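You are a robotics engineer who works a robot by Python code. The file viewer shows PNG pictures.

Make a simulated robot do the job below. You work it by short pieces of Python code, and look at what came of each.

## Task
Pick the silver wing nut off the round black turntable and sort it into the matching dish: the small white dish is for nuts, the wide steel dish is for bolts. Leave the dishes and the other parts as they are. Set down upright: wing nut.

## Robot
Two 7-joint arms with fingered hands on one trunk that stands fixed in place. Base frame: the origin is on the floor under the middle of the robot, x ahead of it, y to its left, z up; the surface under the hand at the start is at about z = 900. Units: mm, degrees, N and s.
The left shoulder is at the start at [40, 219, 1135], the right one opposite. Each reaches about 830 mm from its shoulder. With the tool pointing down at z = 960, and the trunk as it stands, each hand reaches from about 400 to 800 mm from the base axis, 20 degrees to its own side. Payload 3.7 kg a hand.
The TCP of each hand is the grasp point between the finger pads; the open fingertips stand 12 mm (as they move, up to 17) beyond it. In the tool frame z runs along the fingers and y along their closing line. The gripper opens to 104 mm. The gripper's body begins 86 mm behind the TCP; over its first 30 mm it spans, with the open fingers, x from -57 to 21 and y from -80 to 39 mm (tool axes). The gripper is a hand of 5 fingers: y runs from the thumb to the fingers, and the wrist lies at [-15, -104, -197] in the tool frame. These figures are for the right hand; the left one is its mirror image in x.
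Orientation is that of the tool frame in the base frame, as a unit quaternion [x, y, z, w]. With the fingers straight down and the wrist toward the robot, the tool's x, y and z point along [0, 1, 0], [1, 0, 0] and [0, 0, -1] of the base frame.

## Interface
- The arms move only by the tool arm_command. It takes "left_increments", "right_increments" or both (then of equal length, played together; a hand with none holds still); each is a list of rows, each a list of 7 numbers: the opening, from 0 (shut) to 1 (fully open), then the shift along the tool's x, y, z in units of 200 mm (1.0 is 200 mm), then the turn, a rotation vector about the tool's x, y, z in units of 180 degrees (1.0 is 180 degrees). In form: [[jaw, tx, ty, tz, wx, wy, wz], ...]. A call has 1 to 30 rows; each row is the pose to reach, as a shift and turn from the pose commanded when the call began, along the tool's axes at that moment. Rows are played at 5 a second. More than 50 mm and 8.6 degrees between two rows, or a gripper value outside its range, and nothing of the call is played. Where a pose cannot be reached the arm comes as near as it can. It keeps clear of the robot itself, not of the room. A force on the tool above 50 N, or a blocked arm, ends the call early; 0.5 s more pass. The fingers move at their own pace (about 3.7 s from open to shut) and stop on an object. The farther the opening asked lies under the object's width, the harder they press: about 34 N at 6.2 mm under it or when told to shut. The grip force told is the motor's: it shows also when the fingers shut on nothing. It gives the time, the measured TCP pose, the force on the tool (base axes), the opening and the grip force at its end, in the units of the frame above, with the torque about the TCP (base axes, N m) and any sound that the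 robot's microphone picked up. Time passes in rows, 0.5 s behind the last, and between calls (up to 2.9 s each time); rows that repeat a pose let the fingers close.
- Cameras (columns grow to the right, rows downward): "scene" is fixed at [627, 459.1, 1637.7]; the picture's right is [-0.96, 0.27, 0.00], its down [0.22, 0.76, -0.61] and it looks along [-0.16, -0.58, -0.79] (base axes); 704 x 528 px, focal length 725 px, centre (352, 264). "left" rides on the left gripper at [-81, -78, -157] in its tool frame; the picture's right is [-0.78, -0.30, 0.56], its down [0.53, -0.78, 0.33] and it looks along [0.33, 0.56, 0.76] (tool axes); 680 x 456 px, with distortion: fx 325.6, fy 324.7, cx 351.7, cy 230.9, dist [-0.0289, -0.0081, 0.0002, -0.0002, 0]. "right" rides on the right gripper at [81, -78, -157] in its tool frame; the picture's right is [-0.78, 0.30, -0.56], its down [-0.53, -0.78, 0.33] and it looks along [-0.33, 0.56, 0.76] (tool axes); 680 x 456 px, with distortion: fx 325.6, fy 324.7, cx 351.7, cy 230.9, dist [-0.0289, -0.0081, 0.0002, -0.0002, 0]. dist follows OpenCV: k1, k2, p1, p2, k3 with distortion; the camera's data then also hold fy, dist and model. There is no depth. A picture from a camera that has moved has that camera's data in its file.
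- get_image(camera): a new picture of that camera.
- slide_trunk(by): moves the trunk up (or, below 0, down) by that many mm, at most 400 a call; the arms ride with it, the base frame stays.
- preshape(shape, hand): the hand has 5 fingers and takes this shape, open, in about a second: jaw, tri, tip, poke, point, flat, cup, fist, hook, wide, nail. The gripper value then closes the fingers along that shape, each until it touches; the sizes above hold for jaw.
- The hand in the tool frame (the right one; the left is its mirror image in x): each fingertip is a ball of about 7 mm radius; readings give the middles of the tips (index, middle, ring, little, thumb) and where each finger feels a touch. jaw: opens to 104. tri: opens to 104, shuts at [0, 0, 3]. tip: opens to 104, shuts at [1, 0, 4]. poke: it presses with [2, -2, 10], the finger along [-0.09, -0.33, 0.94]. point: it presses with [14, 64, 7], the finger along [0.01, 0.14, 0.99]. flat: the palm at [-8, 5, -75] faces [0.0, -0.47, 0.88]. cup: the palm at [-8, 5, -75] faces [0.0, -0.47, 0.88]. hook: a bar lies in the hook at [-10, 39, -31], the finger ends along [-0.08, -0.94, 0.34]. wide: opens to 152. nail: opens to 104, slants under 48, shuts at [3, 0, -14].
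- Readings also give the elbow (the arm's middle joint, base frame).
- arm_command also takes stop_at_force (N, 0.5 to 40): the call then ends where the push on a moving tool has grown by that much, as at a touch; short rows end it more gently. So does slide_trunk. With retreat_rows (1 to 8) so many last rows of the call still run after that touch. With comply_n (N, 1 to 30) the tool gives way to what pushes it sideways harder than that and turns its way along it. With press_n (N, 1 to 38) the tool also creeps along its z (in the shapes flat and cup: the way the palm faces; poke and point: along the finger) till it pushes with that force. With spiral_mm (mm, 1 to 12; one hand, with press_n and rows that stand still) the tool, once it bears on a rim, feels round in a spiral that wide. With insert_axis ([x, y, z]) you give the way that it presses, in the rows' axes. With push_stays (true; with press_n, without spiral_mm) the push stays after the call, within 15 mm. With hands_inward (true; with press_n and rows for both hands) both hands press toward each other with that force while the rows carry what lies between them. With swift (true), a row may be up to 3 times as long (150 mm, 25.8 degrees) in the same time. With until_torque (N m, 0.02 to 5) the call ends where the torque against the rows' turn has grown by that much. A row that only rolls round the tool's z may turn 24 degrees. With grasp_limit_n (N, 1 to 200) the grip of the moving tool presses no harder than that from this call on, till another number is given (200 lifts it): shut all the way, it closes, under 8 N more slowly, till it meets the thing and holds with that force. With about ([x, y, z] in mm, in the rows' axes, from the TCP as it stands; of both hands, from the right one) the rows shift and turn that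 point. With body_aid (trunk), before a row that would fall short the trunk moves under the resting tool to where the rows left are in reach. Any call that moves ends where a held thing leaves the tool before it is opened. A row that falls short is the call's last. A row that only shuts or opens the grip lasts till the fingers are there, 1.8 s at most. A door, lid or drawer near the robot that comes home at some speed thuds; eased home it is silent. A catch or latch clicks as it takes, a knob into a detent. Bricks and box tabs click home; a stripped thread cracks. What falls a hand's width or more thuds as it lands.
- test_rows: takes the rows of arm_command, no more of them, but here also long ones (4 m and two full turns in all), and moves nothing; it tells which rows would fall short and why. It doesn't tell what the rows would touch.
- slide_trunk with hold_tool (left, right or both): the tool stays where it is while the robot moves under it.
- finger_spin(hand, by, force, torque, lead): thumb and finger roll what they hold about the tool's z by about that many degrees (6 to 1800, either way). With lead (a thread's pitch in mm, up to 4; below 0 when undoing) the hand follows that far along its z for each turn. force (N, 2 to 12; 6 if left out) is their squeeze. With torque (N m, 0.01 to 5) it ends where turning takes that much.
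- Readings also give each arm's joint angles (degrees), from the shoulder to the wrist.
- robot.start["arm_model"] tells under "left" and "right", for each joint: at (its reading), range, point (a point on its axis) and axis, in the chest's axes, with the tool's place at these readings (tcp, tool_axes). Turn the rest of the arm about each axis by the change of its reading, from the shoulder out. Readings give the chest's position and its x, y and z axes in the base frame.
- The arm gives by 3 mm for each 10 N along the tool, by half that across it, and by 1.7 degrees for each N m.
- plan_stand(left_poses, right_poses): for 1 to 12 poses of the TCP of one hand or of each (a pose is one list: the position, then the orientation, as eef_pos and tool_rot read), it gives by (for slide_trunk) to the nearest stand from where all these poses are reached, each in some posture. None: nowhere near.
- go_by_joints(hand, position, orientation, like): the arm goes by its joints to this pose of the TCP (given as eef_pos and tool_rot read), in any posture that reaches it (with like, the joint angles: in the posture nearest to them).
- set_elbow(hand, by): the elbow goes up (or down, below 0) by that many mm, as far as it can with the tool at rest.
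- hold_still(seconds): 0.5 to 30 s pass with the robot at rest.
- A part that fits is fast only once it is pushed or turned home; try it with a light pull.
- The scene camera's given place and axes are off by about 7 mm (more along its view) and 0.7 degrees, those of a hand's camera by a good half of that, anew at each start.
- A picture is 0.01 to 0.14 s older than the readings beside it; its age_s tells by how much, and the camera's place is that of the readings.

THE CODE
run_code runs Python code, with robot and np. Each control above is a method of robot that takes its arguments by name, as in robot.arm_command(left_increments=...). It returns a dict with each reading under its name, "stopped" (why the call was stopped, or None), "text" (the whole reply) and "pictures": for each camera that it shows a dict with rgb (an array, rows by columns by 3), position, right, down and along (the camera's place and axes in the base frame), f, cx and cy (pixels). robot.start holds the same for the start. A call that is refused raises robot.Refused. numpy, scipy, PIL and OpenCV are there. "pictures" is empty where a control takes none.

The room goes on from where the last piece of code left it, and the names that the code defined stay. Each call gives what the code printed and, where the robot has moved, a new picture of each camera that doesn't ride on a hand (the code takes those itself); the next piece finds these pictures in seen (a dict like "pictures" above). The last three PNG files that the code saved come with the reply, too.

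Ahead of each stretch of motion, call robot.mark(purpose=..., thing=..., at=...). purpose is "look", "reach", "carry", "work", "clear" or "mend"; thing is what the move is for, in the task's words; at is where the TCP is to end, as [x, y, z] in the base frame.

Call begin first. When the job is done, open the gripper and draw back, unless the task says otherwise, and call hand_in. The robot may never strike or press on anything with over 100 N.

Request:
begin()

```text
The code runs in /workdir/runs/start0.
clock: 0.0
left_eef_pos: [486.1, 267.8, 1127.1]
left_tool_rot: [0.707, 0.707, 0.0, -0.001]
left_force: [-0.2, 0.6, 0.2]
left_moment: [0.06, 0.01, -0.04]
left_grip_width: 103.5
left_gripper_force: 0.2
left_shape: jaw
left_fingertips: [[-6.4, 58.3, 3.7], [11.2, 58.7, 4.3], [27.9, 60.3, -0.5], [43.4, 57.8, -18.9], [0.0, -58.6, 2.2]]
left_joint angles: [82.8, 49.9, -40.4, 107.5, 67.0, -109.0, 41.6]
left_elbow: [256.5, 456.2, 1126.5]
right_eef_pos: [498.7, -175.1, 1127.7]
right_tool_rot: [0.706, 0.708, -0.001, 0.0]
right_force: [-0.1, 0.1, 0.1]
right_moment: [0.0, -0.02, 0.0]
right_grip_width: 103.8
right_gripper_force: 0.0
right_shape: jaw
right_fingertips: [[5.8, 57.9, 2.6], [-10.8, 58.9, 4.8], [-27.6, 59.3, 0.1], [-43.0, 56.8, -18.4], [0.3, -59.0, 2.3]]
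right_joint angles: [93.7, 40.1, -56.5, 105.5, -112.0, 105.7, -125.2]
right_elbow: [292.2, -413.2, 1162.1]
trunk travel left (down, up): [-372.0, 100.0]
chest position: [2.2, 0.6, 1135.2]
chest axes: [[1.0, 0.0004, -0.0022], [-0.0004, 1.0, -0.0004], [0.0022, 0.0004, 1.0]]
at 0 s; pictures: scene
```

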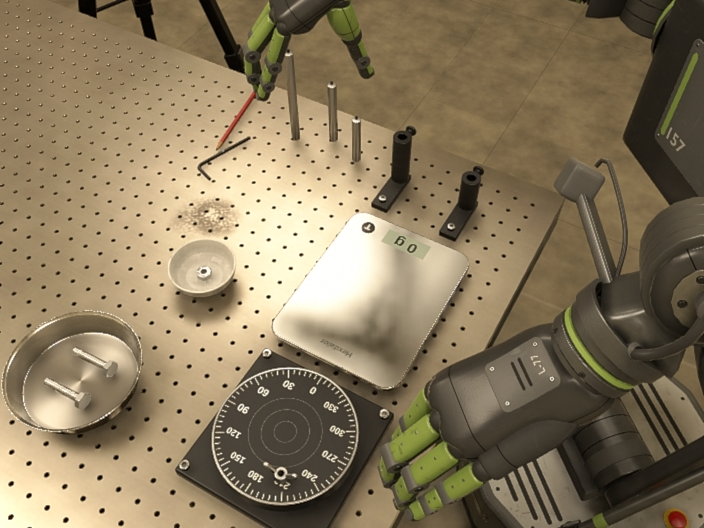

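```python
from PIL import Image
import cv2
print(robot.start.keys())
P={}
for c in ['scene','left','right']:
    r=robot.get_image(camera=c)
    P[c]=r['pictures'][c]
    print(c,{k:v for k,v in P[c].items() if k!='rgb'})
im=Image.fromarray(P['scene']['rgb'])
im.crop((200,380,380,528)).resize((1080,888),Image.BICUBIC).save('a.png')
Image.fromarray(P['left']['rgb']).resize((1360,912),Image.BICUBIC).save('b.png')
Image.fromarray(P['right']['rgb']).resize((1360,912),Image.BICUBIC).save('c.png')
print(robot.start['arm_model'])
```

```text
dict_keys(['stopped', 'text', 'clock', 'left_eef_pos', 'left_tool_rot', 'left_force', 'left_moment', 'left_grip_width', 'left_gripper_force', 'left_shape', 'left_fingertips', 'left_joint angles', 'left_elbow', 'right_eef_pos', 'right_tool_rot', 'right_force', 'right_moment', 'right_grip_width', 'right_gripper_force', 'right_shape', 'right_fingertips', 'right_joint angles', 'right_elbow', 'trunk travel left (down, up)', 'chest position', 'chest axes', 'pictures', 'arm_model'])
scene {'position': array([ 627. ,  459.1, 1637.7]), 'right': array([-0.9626,  0.271 ,  0.    ]), 'down': array([ 0.2152,  0.7644, -0.6077]), 'along': array([-0.1647, -0.585 , -0.7941]), 'f': 725.3, 'cx': 352.0, 'cy': 264.0, 'age_s': 0.05}
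left {'position': array([ 406.3,  186.3, 1284. ]), 'right': array([-0.2954, -0.7768, -0.5562]), 'down': array([-0.7783,  0.5332, -0.3315]), 'along': array([ 0.5541,  0.3349, -0.7621]), 'f': 325.6, 'cx': 351.7, 'cy': 230.9, 'fy': 324.7, 'dist': array([-0.0289, -0.0081,  0.0002, -0.0002,  0.    ]), 'model': 'radial', 'age_s': 0.045}
right {'position': array([ 421.7,  -92.9, 1286.2]), 'right': array([ 0.2986, -0.7754,  0.5564]), 'down': array([-0.7767, -0.5362, -0.3305]), 'along': array([ 0.5547, -0.3335, -0.7624]), 'f': 325.6, 'cx': 351.7, 'cy': 230.9, 'fy': 324.7, 'dist': array([-0.0289, -0.0081,  0.0002, -0.0002,  0.    ]), 'model': 'radial', 'age_s': 0.019}
{'left': {'at': [82.77, 49.95, -40.36, 107.46, 67.03, -108.95, 41.55], 'range': [[-66.0, 170.0], [-23.0, 147.0], [-147.0, 147.0], [2.0, 144.0], [-164.0, 164.0], [-115.0, 115.0], [-172.0, 172.0]], 'point': [[37.5, 150.2, 0.7], [37.5, 218.7, 0.8], [98.3, 291.5, -6.8], [251.8, 453.2, -10.5], [301.9, 406.5, 56.5], [375.1, 281.6, 193.1], [408.4, 281.6, 149.3]], 'axis': [[0.0, -1.0, -0.0004], [0.1237, -0.0004, 0.9923], [-0.6385, -0.7655, 0.0793], [0.4987, -0.4901, -0.715], [-0.3676, 0.6274, -0.6865], [-0.5281, -0.7484, -0.4012], [-0.6046, -0.0004, 0.7965]], 'slides': [False, False, False, False, False, False, False], 'tcp': [480.3, 266.7, -3.8], 'tool_axes': [[-0.0003, 1.0, 0.0003], [1.0, 0.0003, 0.0035], [0.0035, 0.0003, -1.0]]}, 'right': {'at': [93.69, 40.12, -56.47, 105.48, -112.01, 105.75, -125.23], 'range': [[-66.0, 170.0], [-23.0, 147.0], [-147.0, 147.0], [2.0, 144.0], [-164.0, 164.0], [-115.0, 115.0], [-172.0, 172.0]], 'point': [[37.5, -151.1, 0.6], [37.5, -219.6, 0.6], [110.1, -280.9, 5.4], [289.5, -411.2, 28.4], [332.9, -346.6, 84.2], [388.2, -190.1, 194.2], [421.4, -190.0, 150.4]], 'axis': [[0.0, -1.0, -0.0004],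 [0.0665, 0.0004, -0.9978], [0.763, -0.6444, 0.0506], [-0.4106, -0.4227, 0.808], [0.2775, 0.7861, 0.5523], [-0.6514, 0.5765, -0.4933], [0.6043, 0.0012, -0.7967]], 'slides': [False, False, False, False, False, False, False], 'tcp': [493.2, -174.8, -2.7], 'tool_axes': [[-0.0011, 1.0, 0.0006], [1.0, 0.0011, 0.0032], [0.0032, 0.0006, -1.0]]}}
at 0 s; pictures: a.png, b.png, c.png
```

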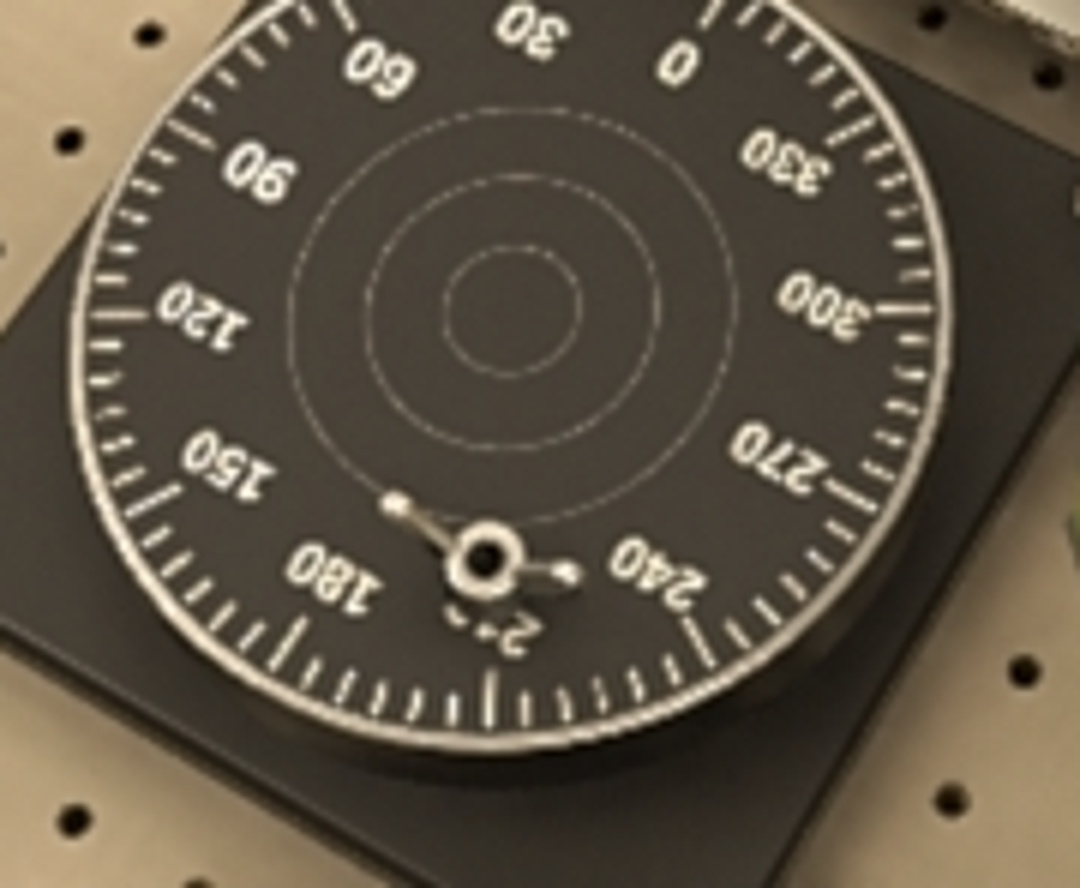

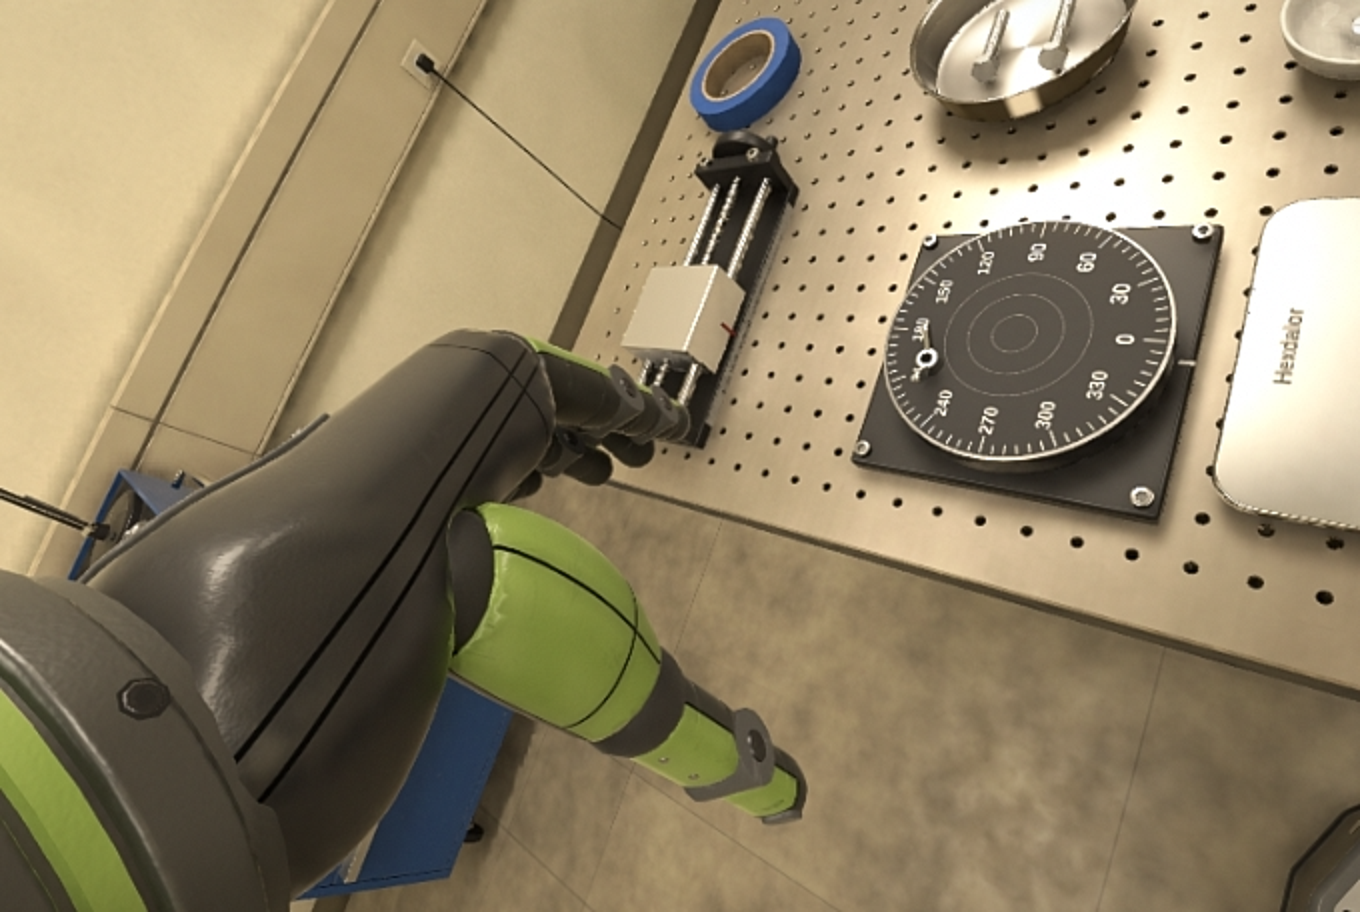

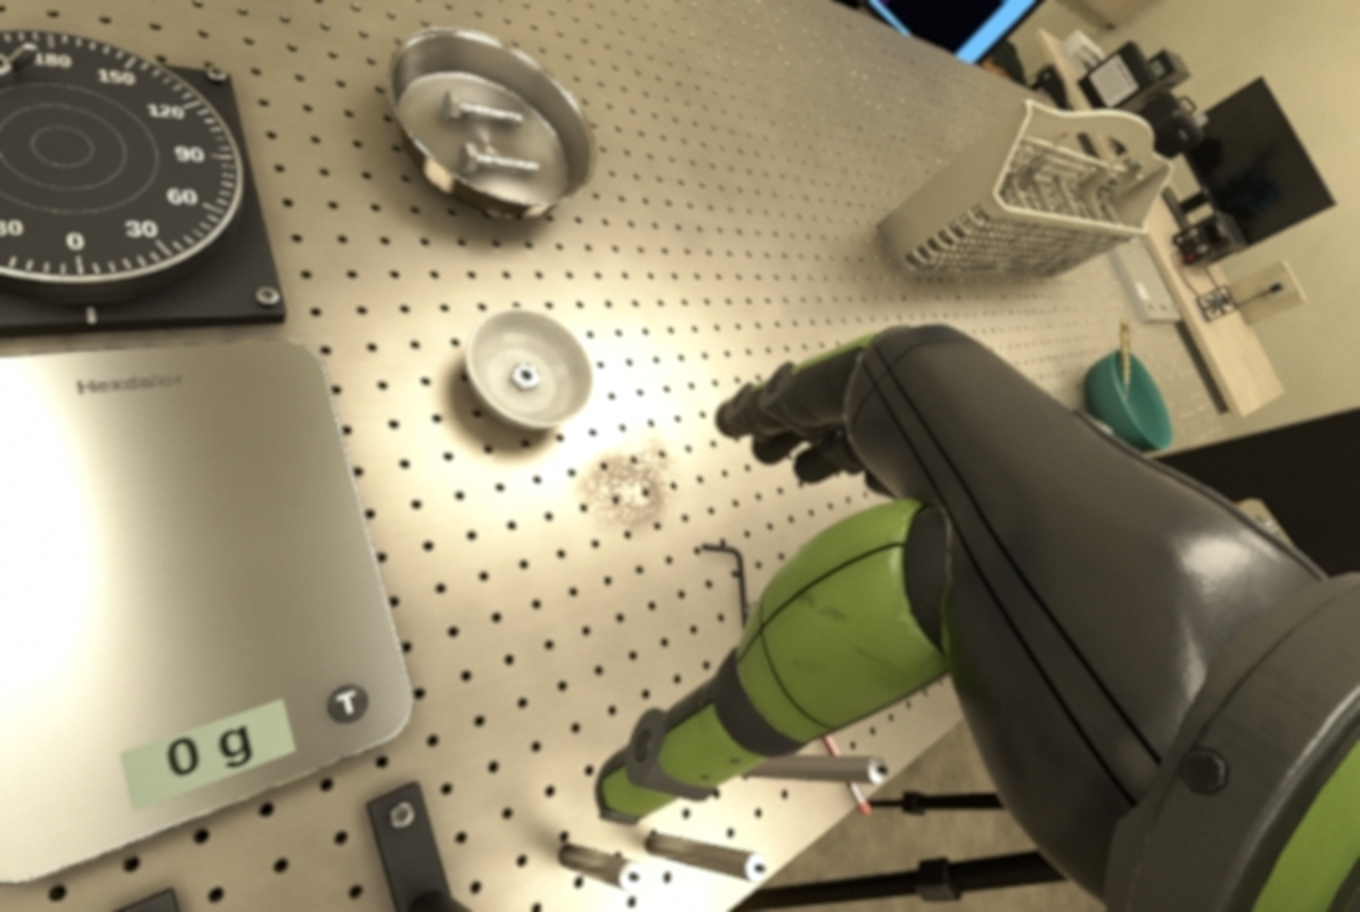

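```python
from scipy.spatial.transform import Rotation as Rot
def ray(p,u,v):
    if 'dist' in p:
        K=np.array([[p['f'],0,p['cx']],[0,p['fy'],p['cy']],[0,0,1]])
        x,y=cv2.undistortPoints(np.array([[[u,v]]],float),K,np.array(p['dist']))[0,0]
    else:
        x=(u-p['cx'])/p['f'];y=(v-p['cy'])/p['f']
    d=np.array(p['right'])*x+np.array(p['down'])*y+np.array(p['along'])
    return np.array(p['position'],float),d/np.linalg.norm(d)
def proj(p,X):
    X=np.atleast_2d(X)-p['position']
    x=X@p['right'];y=X@p['down'];z=X@p['along']
    x=x/z;y=y/z
    if 'dist' in p:
        k1,k2,p1,p2,k3=p['dist'];r2=x*x+y*y
        f=1+k1*r2+k2*r2**2+k3*r2**3
        x,y=x*f+2*p1*x*y+p2*(r2+2*x*x),y*f+p1*(r2+2*y*y)+2*p2*x*y
    return np.c_[x*p['f']+p['cx'],y*p.get('fy',p['f'])+p['cy']]
def onz(p,u,v,z):
    o,d=ray(p,u,v);return o+d*(z-o[2])/d[2]
def tri(obs):
    A=np.zeros((3,3));b=np.zeros(3);R=[]
    for p,u,v in obs:
        o,d=ray(p,u,v);M=np.eye(3)-np.outer(d,d);A+=M;b+=M@o;R.append((o,M))
    X=np.linalg.solve(A,b)
    return X.round(1),[round(float(np.linalg.norm(M@(X-o))),1) for o,M in R]
def crop(p,cx,cy,hw,hh,s,name):
    im=Image.fromarray(p['rgb']).crop((cx-hw,cy-hh,cx+hw,cy+hh)).resize((2*hw*s,2*hh*s),Image.BICUBIC);im.save(name);return im
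S,L,R=P['scene'],P['left'],P['right']
print('centre',tri([(S,285,431.5),(L,507.5,166),(R,30.5,73)]))
print('nut',tri([(S,280.3,472.8),(L,463,178.3)]))
print('dish nut',tri([(S,204,271.5),(R,262.5,187)]))
print('screw',tri([(S,267,353),(L,600.5,115.5),(R,133,147.5)]))
print('screw',tri([(S,184.5,465),(L,464.5,120.3),(R,108,36.5)]))
print('screw',tri([(S,384.5,414),(L,570.5,248)]))
crop(L,463,178,30,30,14,'a.png');crop(S,204,268,50,45,10,'b.png');crop(R,264,186,50,45,10,'c.png')
```

```text
centre (array([610.6, 132.5, 936.7]), [3.4, 0.8, 3.3])
nut (array([621.9, 179.9, 948.6]), [0.7, 0.7])
dish nut (array([ 660.1, -110.6,  921.3]), [3.9, 3.9])
screw (array([609.9,  26.1, 920.7]), [4.1, 1.9, 4.1])
screw (array([717.6, 132.7, 918.8]), [3.1, 1.8, 3.8])
screw (array([501.4, 136.1, 925.2]), [1.8, 1.8])
at 0 s; pictures: a.png, b.png, c.png
```

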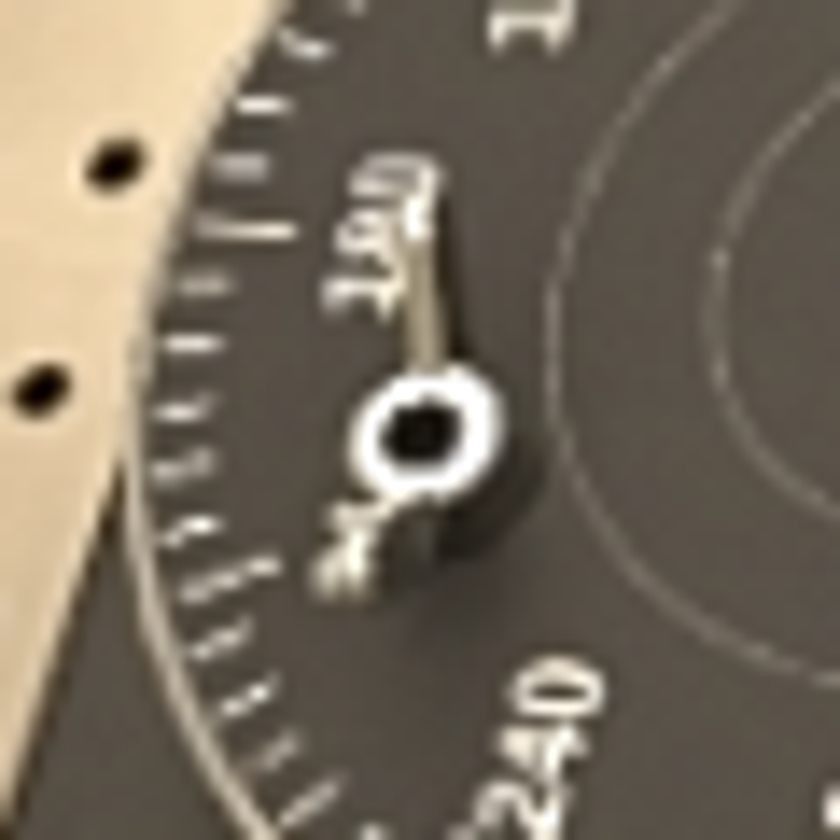

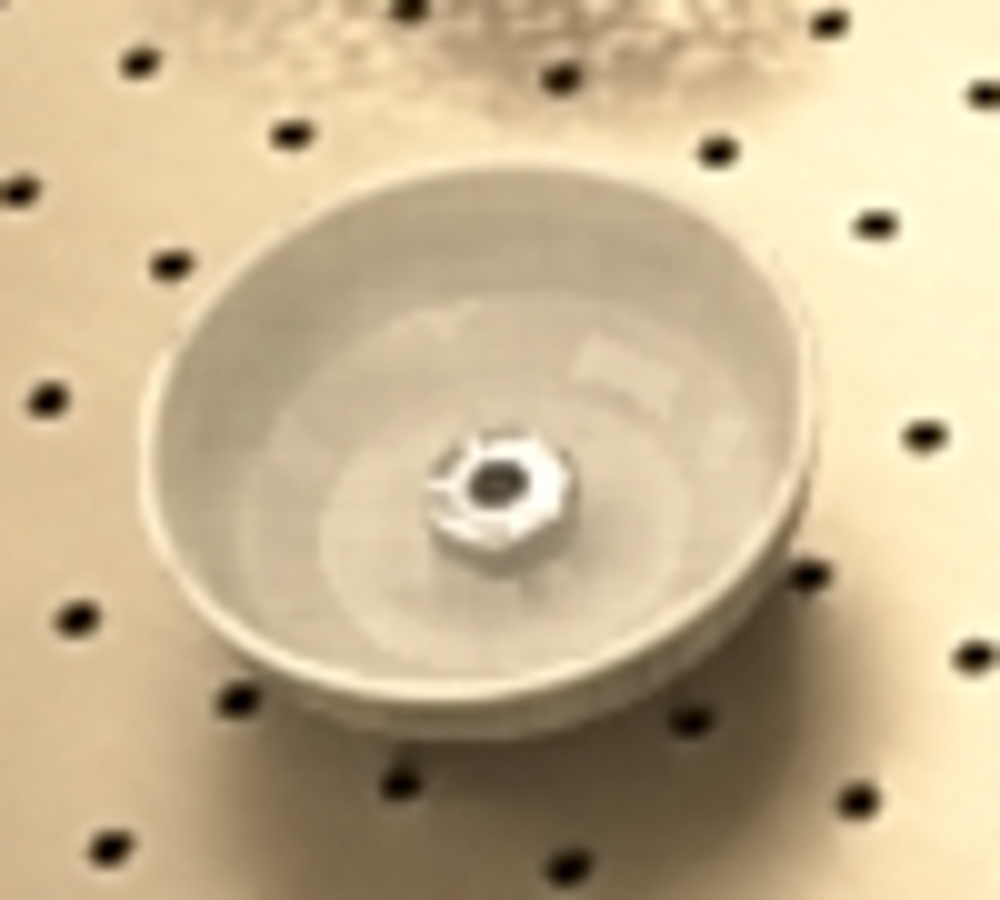

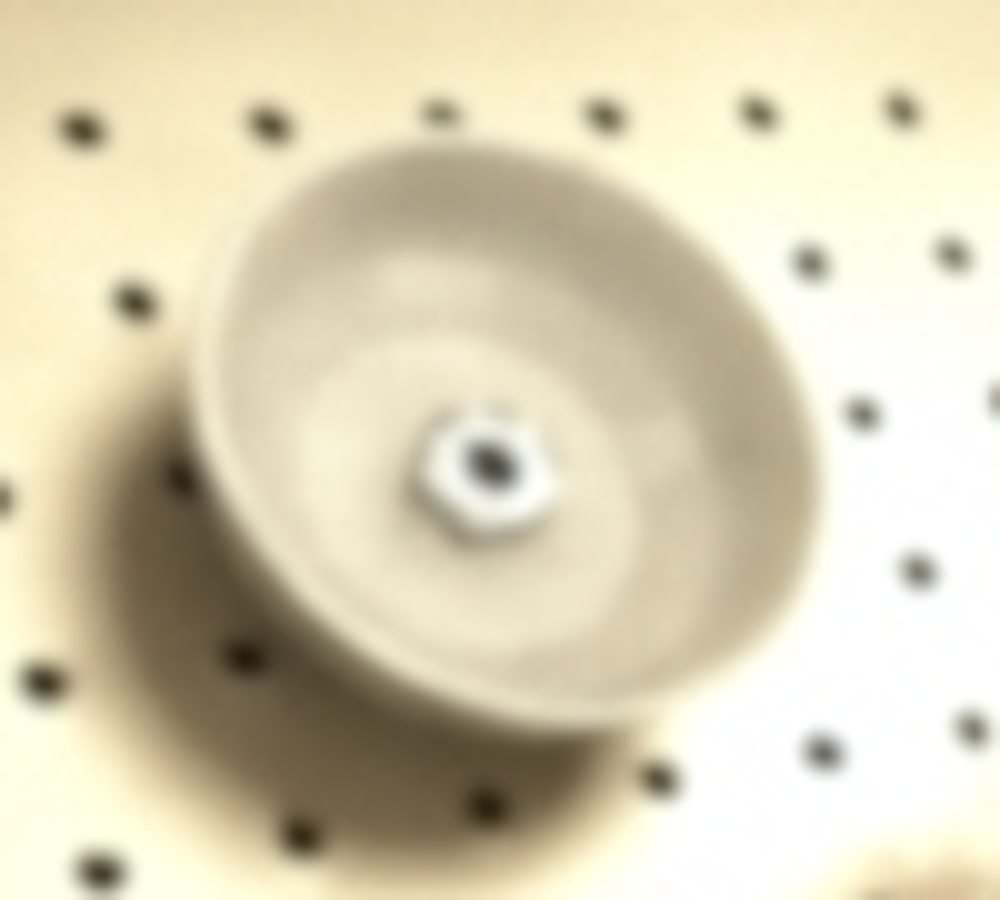

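```python
from scipy import ndimage as ndi
def avg(c,n=6):
    ps=[robot.get_image(camera=c)['pictures'][c] for _ in range(n)]
    p=dict(ps[-1]);p['rgb']=np.mean([q['rgb'].astype(float) for q in ps],0).round().astype(np.uint8);return p
def holes(p):
    g=p['rgb'].astype(float).mean(2)
    bg=ndi.median_filter(g,size=15)
    r=(bg-g)/(bg+1)
    m=(r>0.3)&(bg>95)
    lab,n=ndi.label(m);out=[]
    for i,sl in enumerate(ndi.find_objects(lab)):
        a=(lab[sl]==i+1).sum();h=sl[0].stop-sl[0].start;w=sl[1].stop-sl[1].start
        if a<4 or a>70 or max(h,w)>11 or a<0.55*h*w: continue
        y0,y1,x0,x1=sl[0].start-2,sl[0].stop+2,sl[1].start-2,sl[1].stop+2
        if y0<0 or x0<0 or y1>g.shape[0] or x1>g.shape[1]: continue
        W=np.clip(r[y0:y1,x0:x1]-0.12,0,None)
        if W.max()<0.35: continue
        yy,xx=np.mgrid[y0:y1,x0:x1]
        out.append([(W*xx).sum()/W.sum(),(W*yy).sum()/W.sum()])
    return np.array(out)
H={c:holes(P[c]) for c in P}
import matplotlib
```

```text
Traceback (most recent call last):
  File "code3", line 23, in <module>
    import matplotlib
ModuleNotFoundError: No module named 'matplotlib'
at 0 s; pictures: none, as the robot has not moved
```

```python
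img=np.full((1200,1200,3),255,np.uint8)
cols={'scene':(255,0,0),'left':(0,150,0),'right':(0,0,255)}
for c in P:
    X=np.array([onz(P[c],u,v,905) for u,v in H[c]])
    from scipy.spatial import cKDTree
    d,i=cKDTree(X).query(X,2)
    print(c,len(X),np.median(d[:,1]))
    for x in X:
        cv2.circle(img,(int(600-x[1]*1.4),int(1200-(x[0]-250)*1.4)),3,cols[c],-1)
Image.fromarray(img).save('a.png')
```

```text
scene 410 24.990802522468723
left 177 24.621317251859647
right 192 24.965643624721316
at 0 s; pictures: a.png
```

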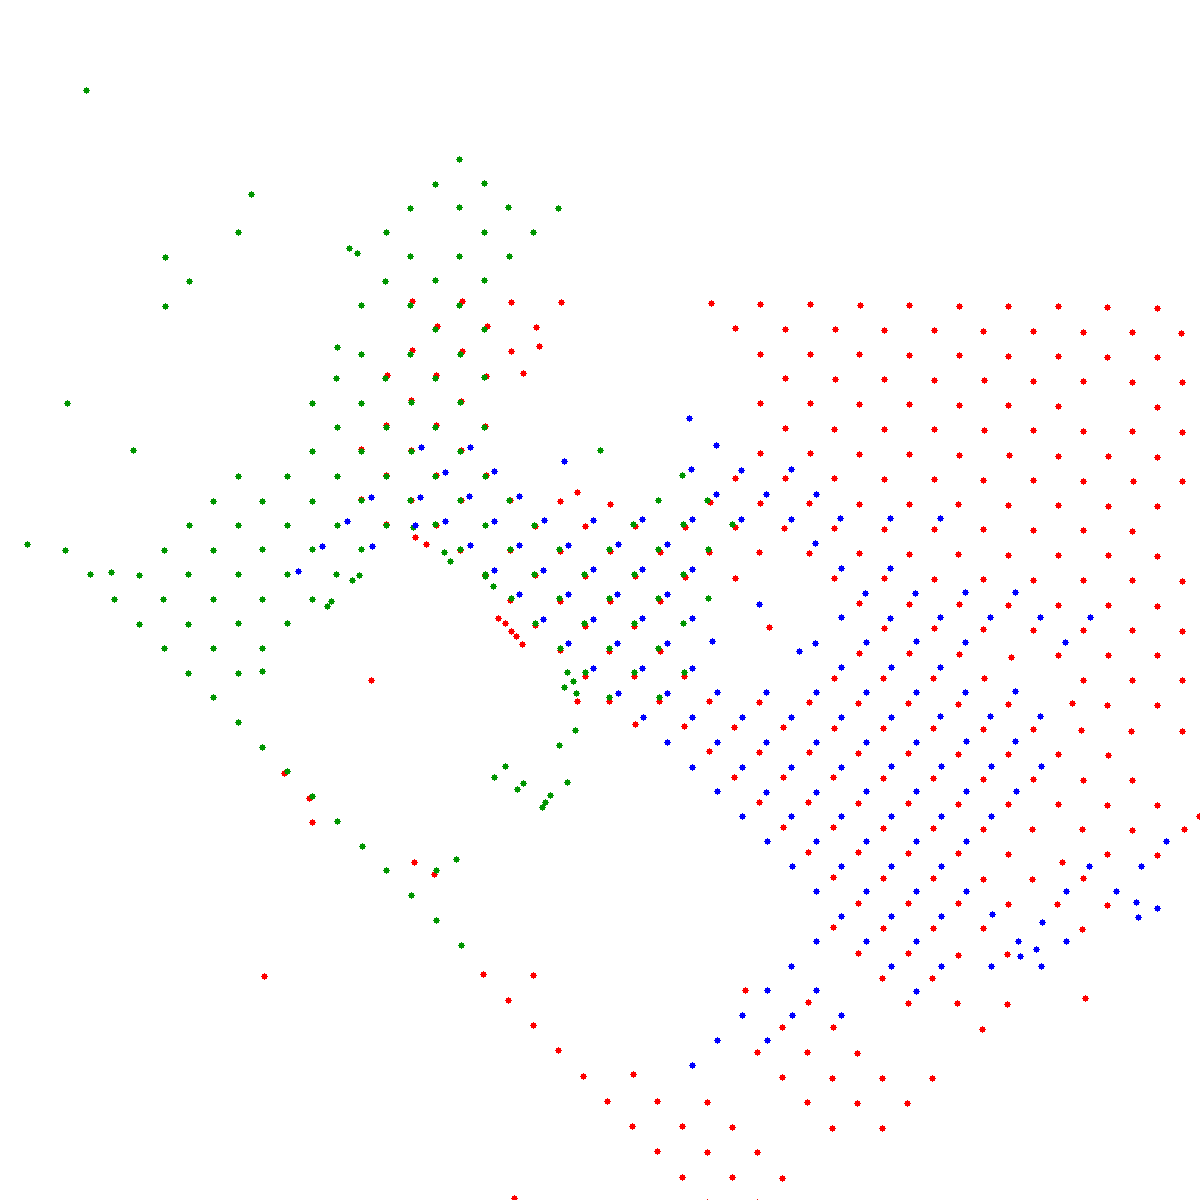

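```python
from scipy.optimize import least_squares
def corr(p,d):
    q=dict(p);Rm=np.c_[p['right'],p['down'],p['along']]
    U,_,Vt=np.linalg.svd(Rm);Rm=U@Vt
    q['position']=np.array(p['position'])+Rm@d[:3]
    R2=Rm@Rot.from_rotvec(np.radians(d[3:6])).as_matrix()
    q['right'],q['down'],q['along']=R2.T
    return q
def grid(g,ij):
    th=np.radians(g[3]);A=np.array([[np.cos(th),np.sin(th)],[-np.sin(th),np.cos(th)]])*25
    return np.c_[ij@A+g[:2],np.full(len(ij),g[2])]
def assign(p,h,g,tol):
    X=np.array([onz(p,u,v,g[2]) for u,v in h])
    th=np.radians(g[3]);A=np.array([[np.cos(th),np.sin(th)],[-np.sin(th),np.cos(th)]])*25
    f=(X[:,:2]-g[:2])@np.linalg.inv(A);ij=f.round()
    ok=(np.linalg.norm(f-ij,axis=1)*25<tol)&(np.linalg.norm(X[:,:2]-[620,0],axis=1)<450)
    return h[ok],ij[ok]
x0=250+(1200-600)/1.4;y0=(600-610)/1.4
g=np.array([x0,y0,905,45.]);D={c:np.zeros(6) for c in P}
views=[(c,P[c],H[c]) for c in P]
def bundle(views,g,D,tols=(11,5,2.5,2)):
    for tol in tols:
        M=[assign(corr(p,D[c]),h,g,tol) for c,p,h in views]
        def res(x):
            gg=x[:4];DD={'scene':x[4:10],'left':x[10:16],'right':x[16:22]};r=[]
            for (c,p,h),(hh,ij) in zip(views,M):
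                e=(proj(corr(p,DD[c]),grid(gg,ij))-hh).ravel()/0.3
                r.append(np.sign(e)*np.sqrt(2*np.log1p(e*e/2)))
            r.append(DD['scene']/[4,4,7,.4,.4,.4]);r.append(DD['left']/[2.3,2.3,4,.23,.23,.23]);r.append(DD['right']/[2.3,2.3,4,.23,.23,.23])
            return np.concatenate(r)
        s=least_squares(res,np.r_[g,D['scene'],D['left'],D['right']])
        x=s.x;g=x[:4];D={'scene':x[4:10],'left':x[10:16],'right':x[16:22]}
    for (c,p,h),(hh,ij) in zip(views,M):
        e=np.linalg.norm(proj(corr(p,D[c]),grid(g,ij))-hh,axis=1);print(c,len(hh),np.median(e).round(2))
    print(g.round(2),{c:D[c].round(2) for c in D}, np.sqrt(np.diag(np.linalg.inv(s.jac.T@s.jac)))[:4].round(2))
    return g,D
g,D=bundle(views,g,D)
PA={c:avg(c) for c in P}
S,L,R=[corr(PA[c],D[c]) for c in ['scene','left','right']]
print('centre',tri([(S,285,431.5),(L,507.5,166),(R,30.5,73)]))
print('nut',tri([(S,280.3,472.8),(L,462.6,178.4)]))
print('dish nut',tri([(S,203.3,270.9),(R,262.6,187)]))
print('screw',tri([(S,267,353),(L,600.5,115.5),(R,133,147.5)]))
print('screw',tri([(S,184.5,465),(L,464.5,120.3),(R,108,36.5)]))
crop(L,463,178,30,30,14,'a.png');crop(S,280,470,30,30,14,'b.png');crop(R,30,30,30,30,14,'c.png')
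```

```text
scene 334 0.07
left 140 0.1
right 163 0.11
[682.8   -8.34 907.83  44.96] {'scene': array([ 1.45, -1.62,  5.42, -0.04, -0.56, -0.12]), 'left': array([ 0.82, -1.56, -0.79,  0.4 , -0.28, -0.06]), 'right': array([-1.8 , -1.01, -2.17,  0.23, -0.13,  0.32])} [1.8  1.69 2.06 0.14]
centre (array([612. , 132.8, 943.2]), [0.5, 0.7, 0.2])
nut (array([625.6, 178.1, 951.6]), [0.0, 0.0])
dish nut (array([ 664. , -108.5,  923.9]), [0.1, 0.1])
screw (array([611.9,  27.6, 926.3]), [0.5, 0.3, 0.4])
screw (array([718.3, 133.3, 925.5]), [0.5, 0.1, 0.6])
at 0 s; pictures: a.png, b.png, c.png
```

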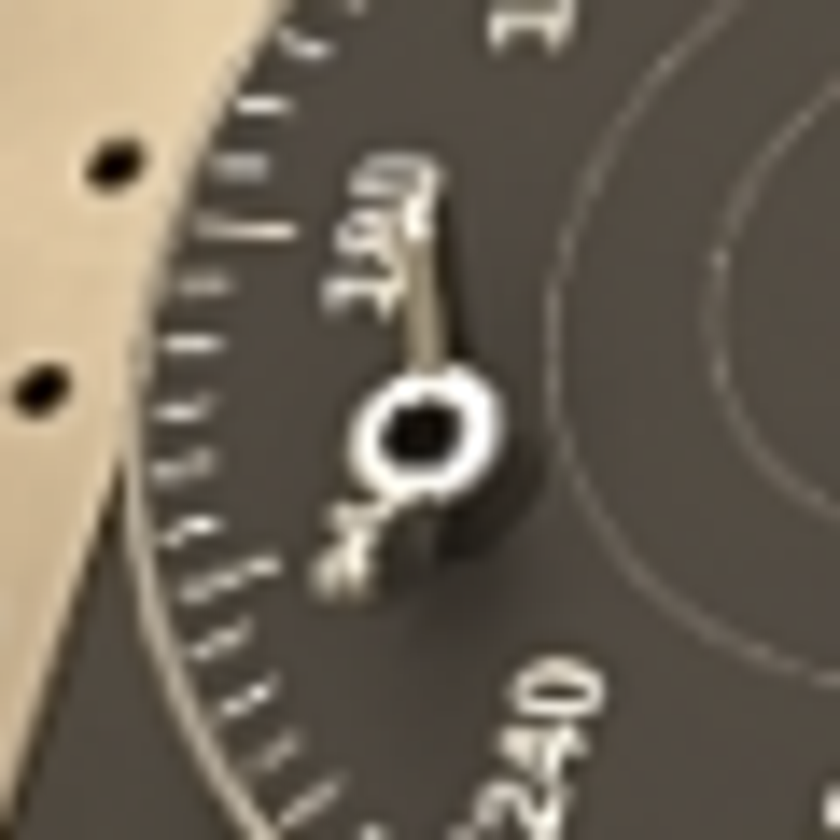

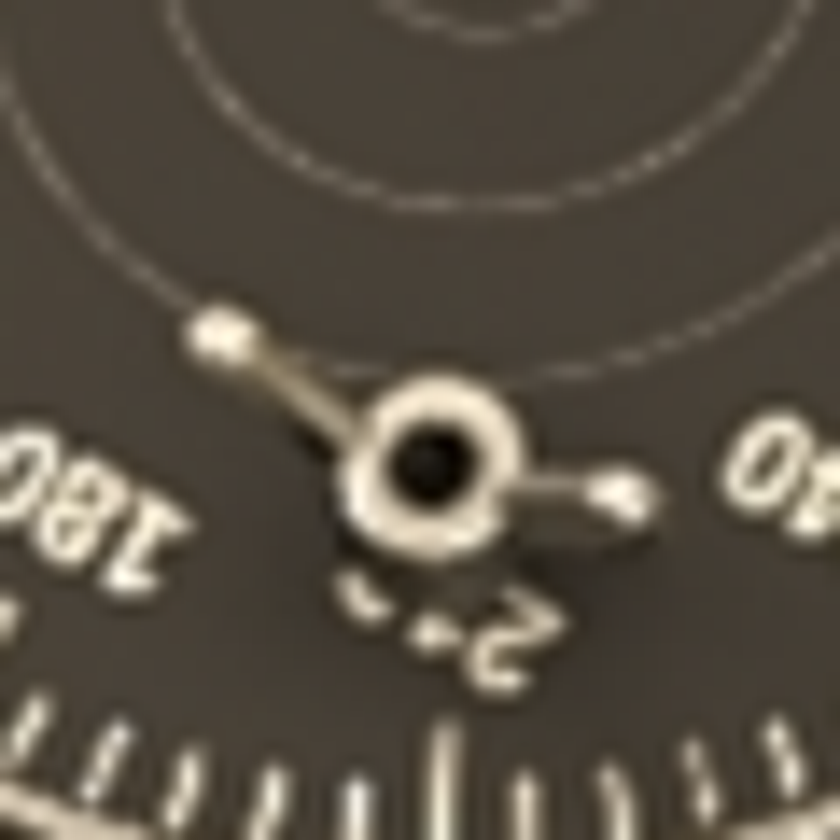

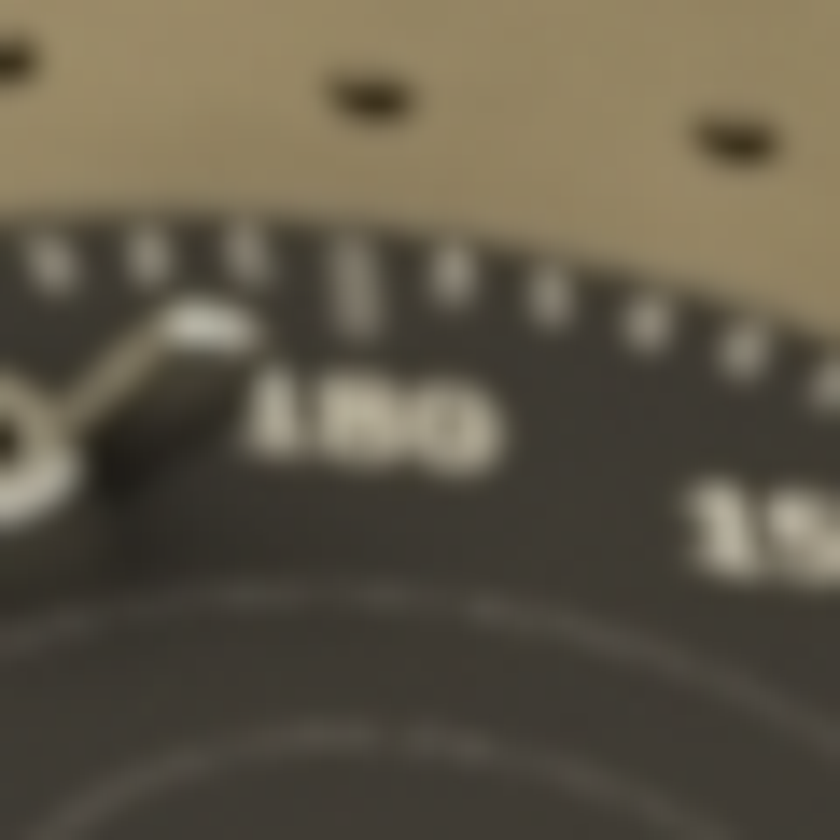

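```python
print('hub',tri([(S,280.43,472.79),(L,462.86,178.43)]))
print('A',tri([(S,265.36,463.43),(R,14.36,22.7)]),tri([(S,265.36,463.43),(L,462.1,162.1)]))
print('B',tri([(S,293.8,474.86),(L,457.1,187.9)]))
print('hub dia',np.linalg.norm(onz(S,250+342/14,472.8,951.6)-onz(S,250+523/14,472.8,951.6)))
def cp(pts,x0,y0,s): return np.array(pts)/s+[x0-.5,y0-.5]
def fitcirc(obs,x):
    def res(x):
        return np.concatenate([[np.linalg.norm(onz(p,u,v,x[2])[:2]-x[:2])-x[3] for u,v in pts] for p,pts in obs])
    s=least_squares(res,x);return s.x.round(1),np.abs(s.fun).max().round(2)
rimS=cp([(145,450),(190,310),(330,195),(520,160),(700,205),(800,320),(808,420),(740,570),(600,665),(440,692),(280,655),(180,560)],154,223,10)
rimR=cp([(205,350),(250,220),(420,138),(600,180),(750,300),(825,480),(780,630),(580,718),(400,665),(260,520)],214,141,10)
print('rim',fitcirc([(S,rimS),(R,rimR)],[664,-108,940,40]))
flS=cp([(320,540),(350,465),(640,440),(690,520),(650,610),(380,635)],154,223,10)
flR=cp([(295,460),(330,370),(430,335),(550,370),(635,490),(620,600),(500,655),(370,590)],214,141,10)
print('floor',fitcirc([(S,flS),(R,flR)],[664,-108,915,20]))
mS=cp([(240,520),(290,400),(400,320),(550,288),(700,340),(765,450)],154,223,10)
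mR=cp([(400,250),(550,280),(680,400),(725,540),(690,640)],214,141,10)
print('mid',fitcirc([(S,mS),(R,mR)],[664,-108,925,30]))
print('hex',tri([(S,*cp([(497,484)],154,223,10)[0]),(R,*cp([(491,465)],214,141,10)[0])]))
print(np.linalg.norm(onz(S,154+42.2,271,924)-onz(S,154+57.6,271,924)))
def enh(p,cx,cy,hw,hh,s,name,lo,hi):
    a=p['rgb'][cy-hh:cy+hh,cx-hw:cx+hw].astype(np.float32).mean(2)
    a=cv2.resize(a,None,fx=s,fy=s,interpolation=cv2.INTER_CUBIC)
    Image.fromarray(np.clip((a-lo)/(hi-lo)*255,0,255).astype(np.uint8)).save(name)
enh(S,204,268,50,45,10,'a.png',150,230);enh(R,264,186,50,45,10,'b.png',160,240);enh(S,280,470,30,30,14,'c.png',20,90)
```

```text
hub (array([625.5, 178. , 951.3]), [0.1, 0.1])
A (array([637.7, 168.9, 961.1]), [0.2, 0.2]) (array([637.7, 168.9, 961.6]), [0.3, 0.3])
B (array([613.1, 188.2, 961.4]), [0.7, 0.7])
hub dia 12.573046007655162
rim (array([ 664.1, -109.1,  936.9,   40.3]), np.float64(1.42))
floor (array([ 664.9, -108.7,  915.1,   22.6]), np.float64(2.14))
mid (array([ 663.9, -108.8,  920.8,   32.7]), np.float64(0.63))
hex (array([ 664.1, -108.5,  923.8]), [0.2, 0.2])
18.909477626137125
at 0 s; pictures: a.png, b.png, c.png
```

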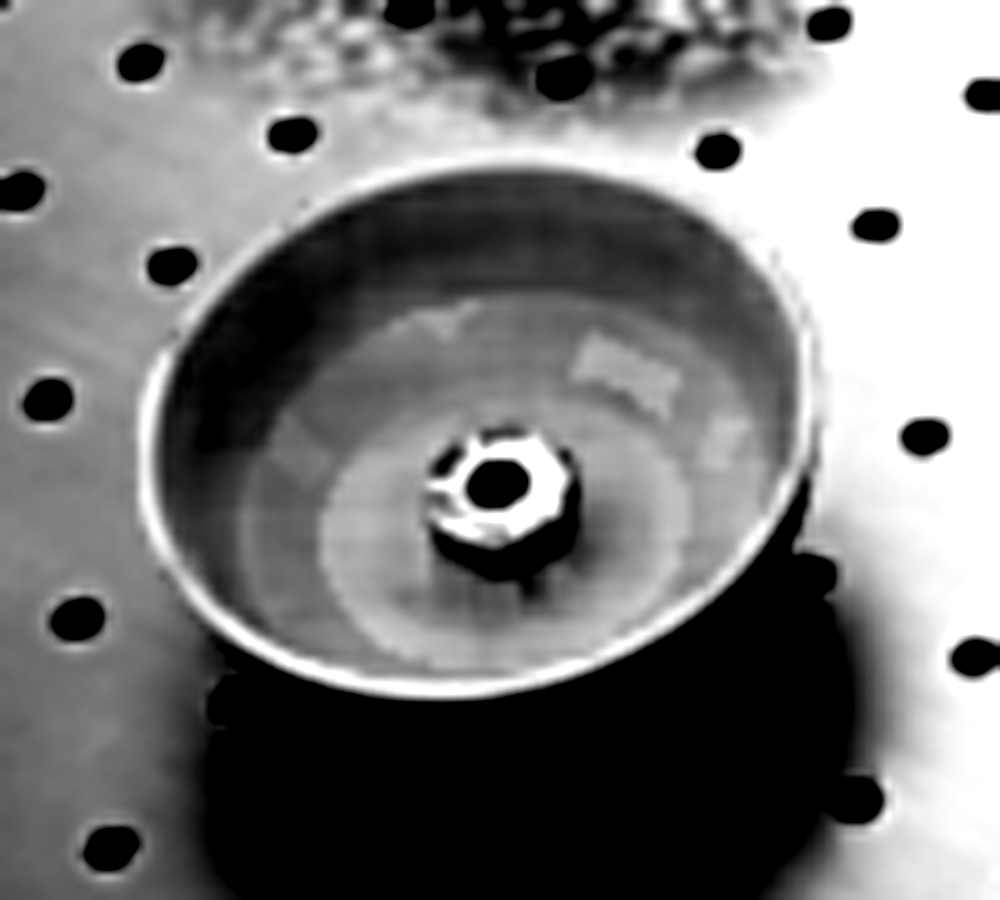

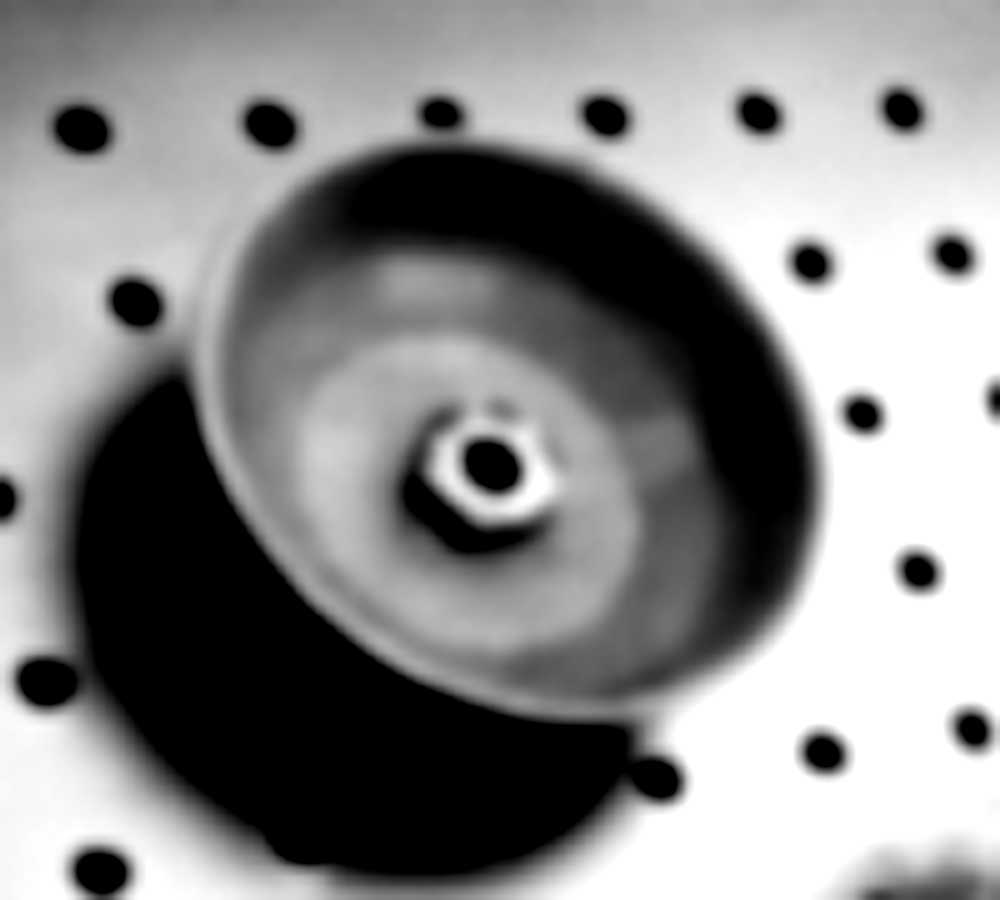

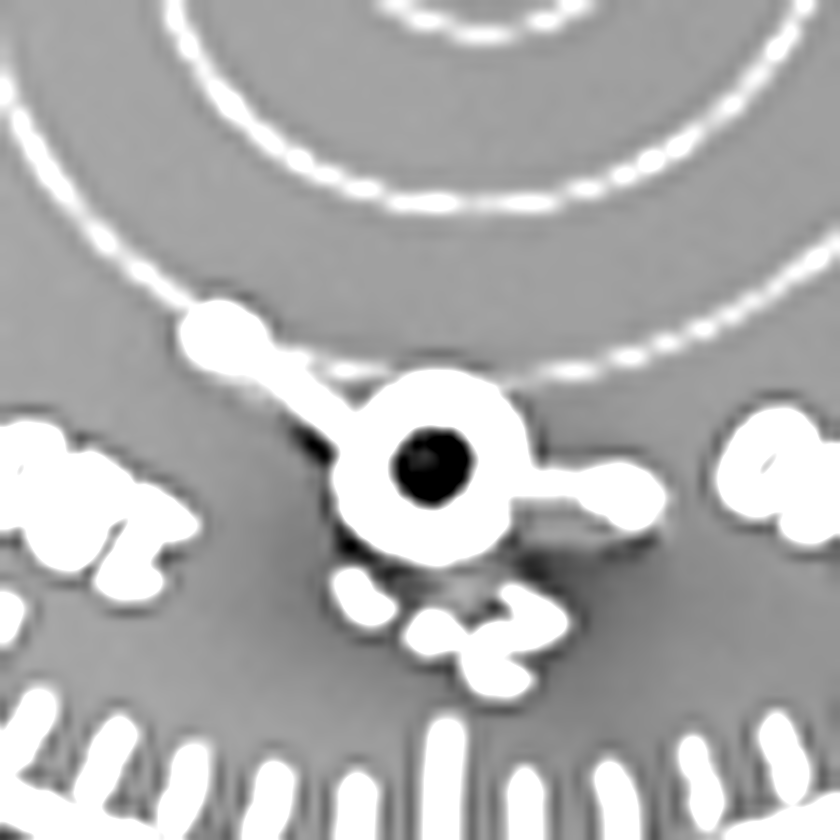

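```python
def ortho(p,c,z,half,res):
    n=int(2*half/res);a=(np.arange(n)-n/2+.5)*res
    YY,XX=np.meshgrid(c[1]-a,c[0]-a)
    uv=proj(p,np.c_[XX.ravel(),YY.ravel(),np.full(n*n,z)]).astype(np.float32)
    return cv2.remap(p['rgb'],uv[:,0].reshape(n,n),uv[:,1].reshape(n,n),cv2.INTER_CUBIC),XX,YY
for z in np.arange(940,945,0.5):
    a,XX,YY=ortho(S,(612,132.8),z,70,.5);b,_,_=ortho(L,(612,132.8),z,70,.5);c,_,_=ortho(R,(612,132.8),z,70,.5)
    m=(np.hypot(XX-612,YY-132.8)<66)&(np.hypot(XX-625,YY-178)>35);m2=m&(c.sum(2)>30)
    print(z,np.corrcoef(a.mean(2)[m],b.mean(2)[m])[0,1].round(3),np.corrcoef(a.mean(2)[m2],c.mean(2)[m2])[0,1].round(3))
Image.fromarray(np.hstack([ortho(p,(664.1,-108.6),923.8,25,.08)[0] for p in (S,R)])).save('a.png')
def Ryaw(d):
    a=np.radians(d);return Rot.from_matrix(np.c_[[-np.sin(a),np.cos(a),0],[np.cos(a),np.sin(a),0],[0,0,-1]])
def mkrow(p0,R0,p,Rr,j):
    return [float(j)]+list(R0.inv().apply(np.array(p)-p0)/200)+list((R0.inv()*Rr).as_rotvec()/np.pi)
p0=np.array(robot.start['left_eef_pos']);R0=Rot.from_quat(robot.start['left_tool_rot'])
for psi in (-20,-40,-55):
    Rp=Ryaw(psi);T=np.array([664.2,-108.8,935])+Rp.apply([7,-15,0])
    rows=[mkrow(p0,R0,*a) for a in [([613,188,1000],Ryaw(52),.2),([613,188,962],Ryaw(52),.2),([613,188,1000],Ryaw(52),0),(T+[0,0,50],Rp,0),(T,Rp,0)]]
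    print(psi,T,robot.test_rows(left_increments=rows)['text'])
```

```text
940.0 0.428 0.346
940.5 0.487 0.42
941.0 0.565 0.508
941.5 0.657 0.608
942.0 0.757 0.717
942.5 0.851 0.82
943.0 0.918 0.895
943.5 0.946 0.918
944.0 0.925 0.883
944.5 0.859 0.798
-20 [652.49875169 -97.0918495  935.        ] every row is in reach
left fingertips at the last pose, as now bent (base frame): [[703.0, -124.0, 934.0], [710.0, -108.0, 933.0], [717.0, -92.0, 937.0], [719.0, -77.0, 956.0], [595.0, -78.0, 935.0]]
-40 [657.20884662 -93.79587475 935.        ] every row is in reach
left fingertips at the last pose, as now bent (base frame): [[696.0, -137.0, 934.0], [708.0, -124.0, 933.0], [719.0, -112.0, 937.0], [727.0, -98.0, 956.0], [610.0, -57.0, 935.0]]
-55 [661.33041776 -92.49768428 935.        ] left hand would fall short: row 5 (row 5: the arm is stretched; short by 12.0 mm and 0.0 degrees; another posture of the arm reaches the last pose; with body_aid the robot looks for a place from which the rows are in reach)
left fingertips at the last pose, as now bent (base frame): [[688.0, -144.0, 934.0], [702.0, -135.0, 933.0], [717.0, -127.0, 937.0], [728.0, -115.0, 956.0], [626.0, -45.0, 935.0]]
at 0 s; pictures: scene, a.png
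```

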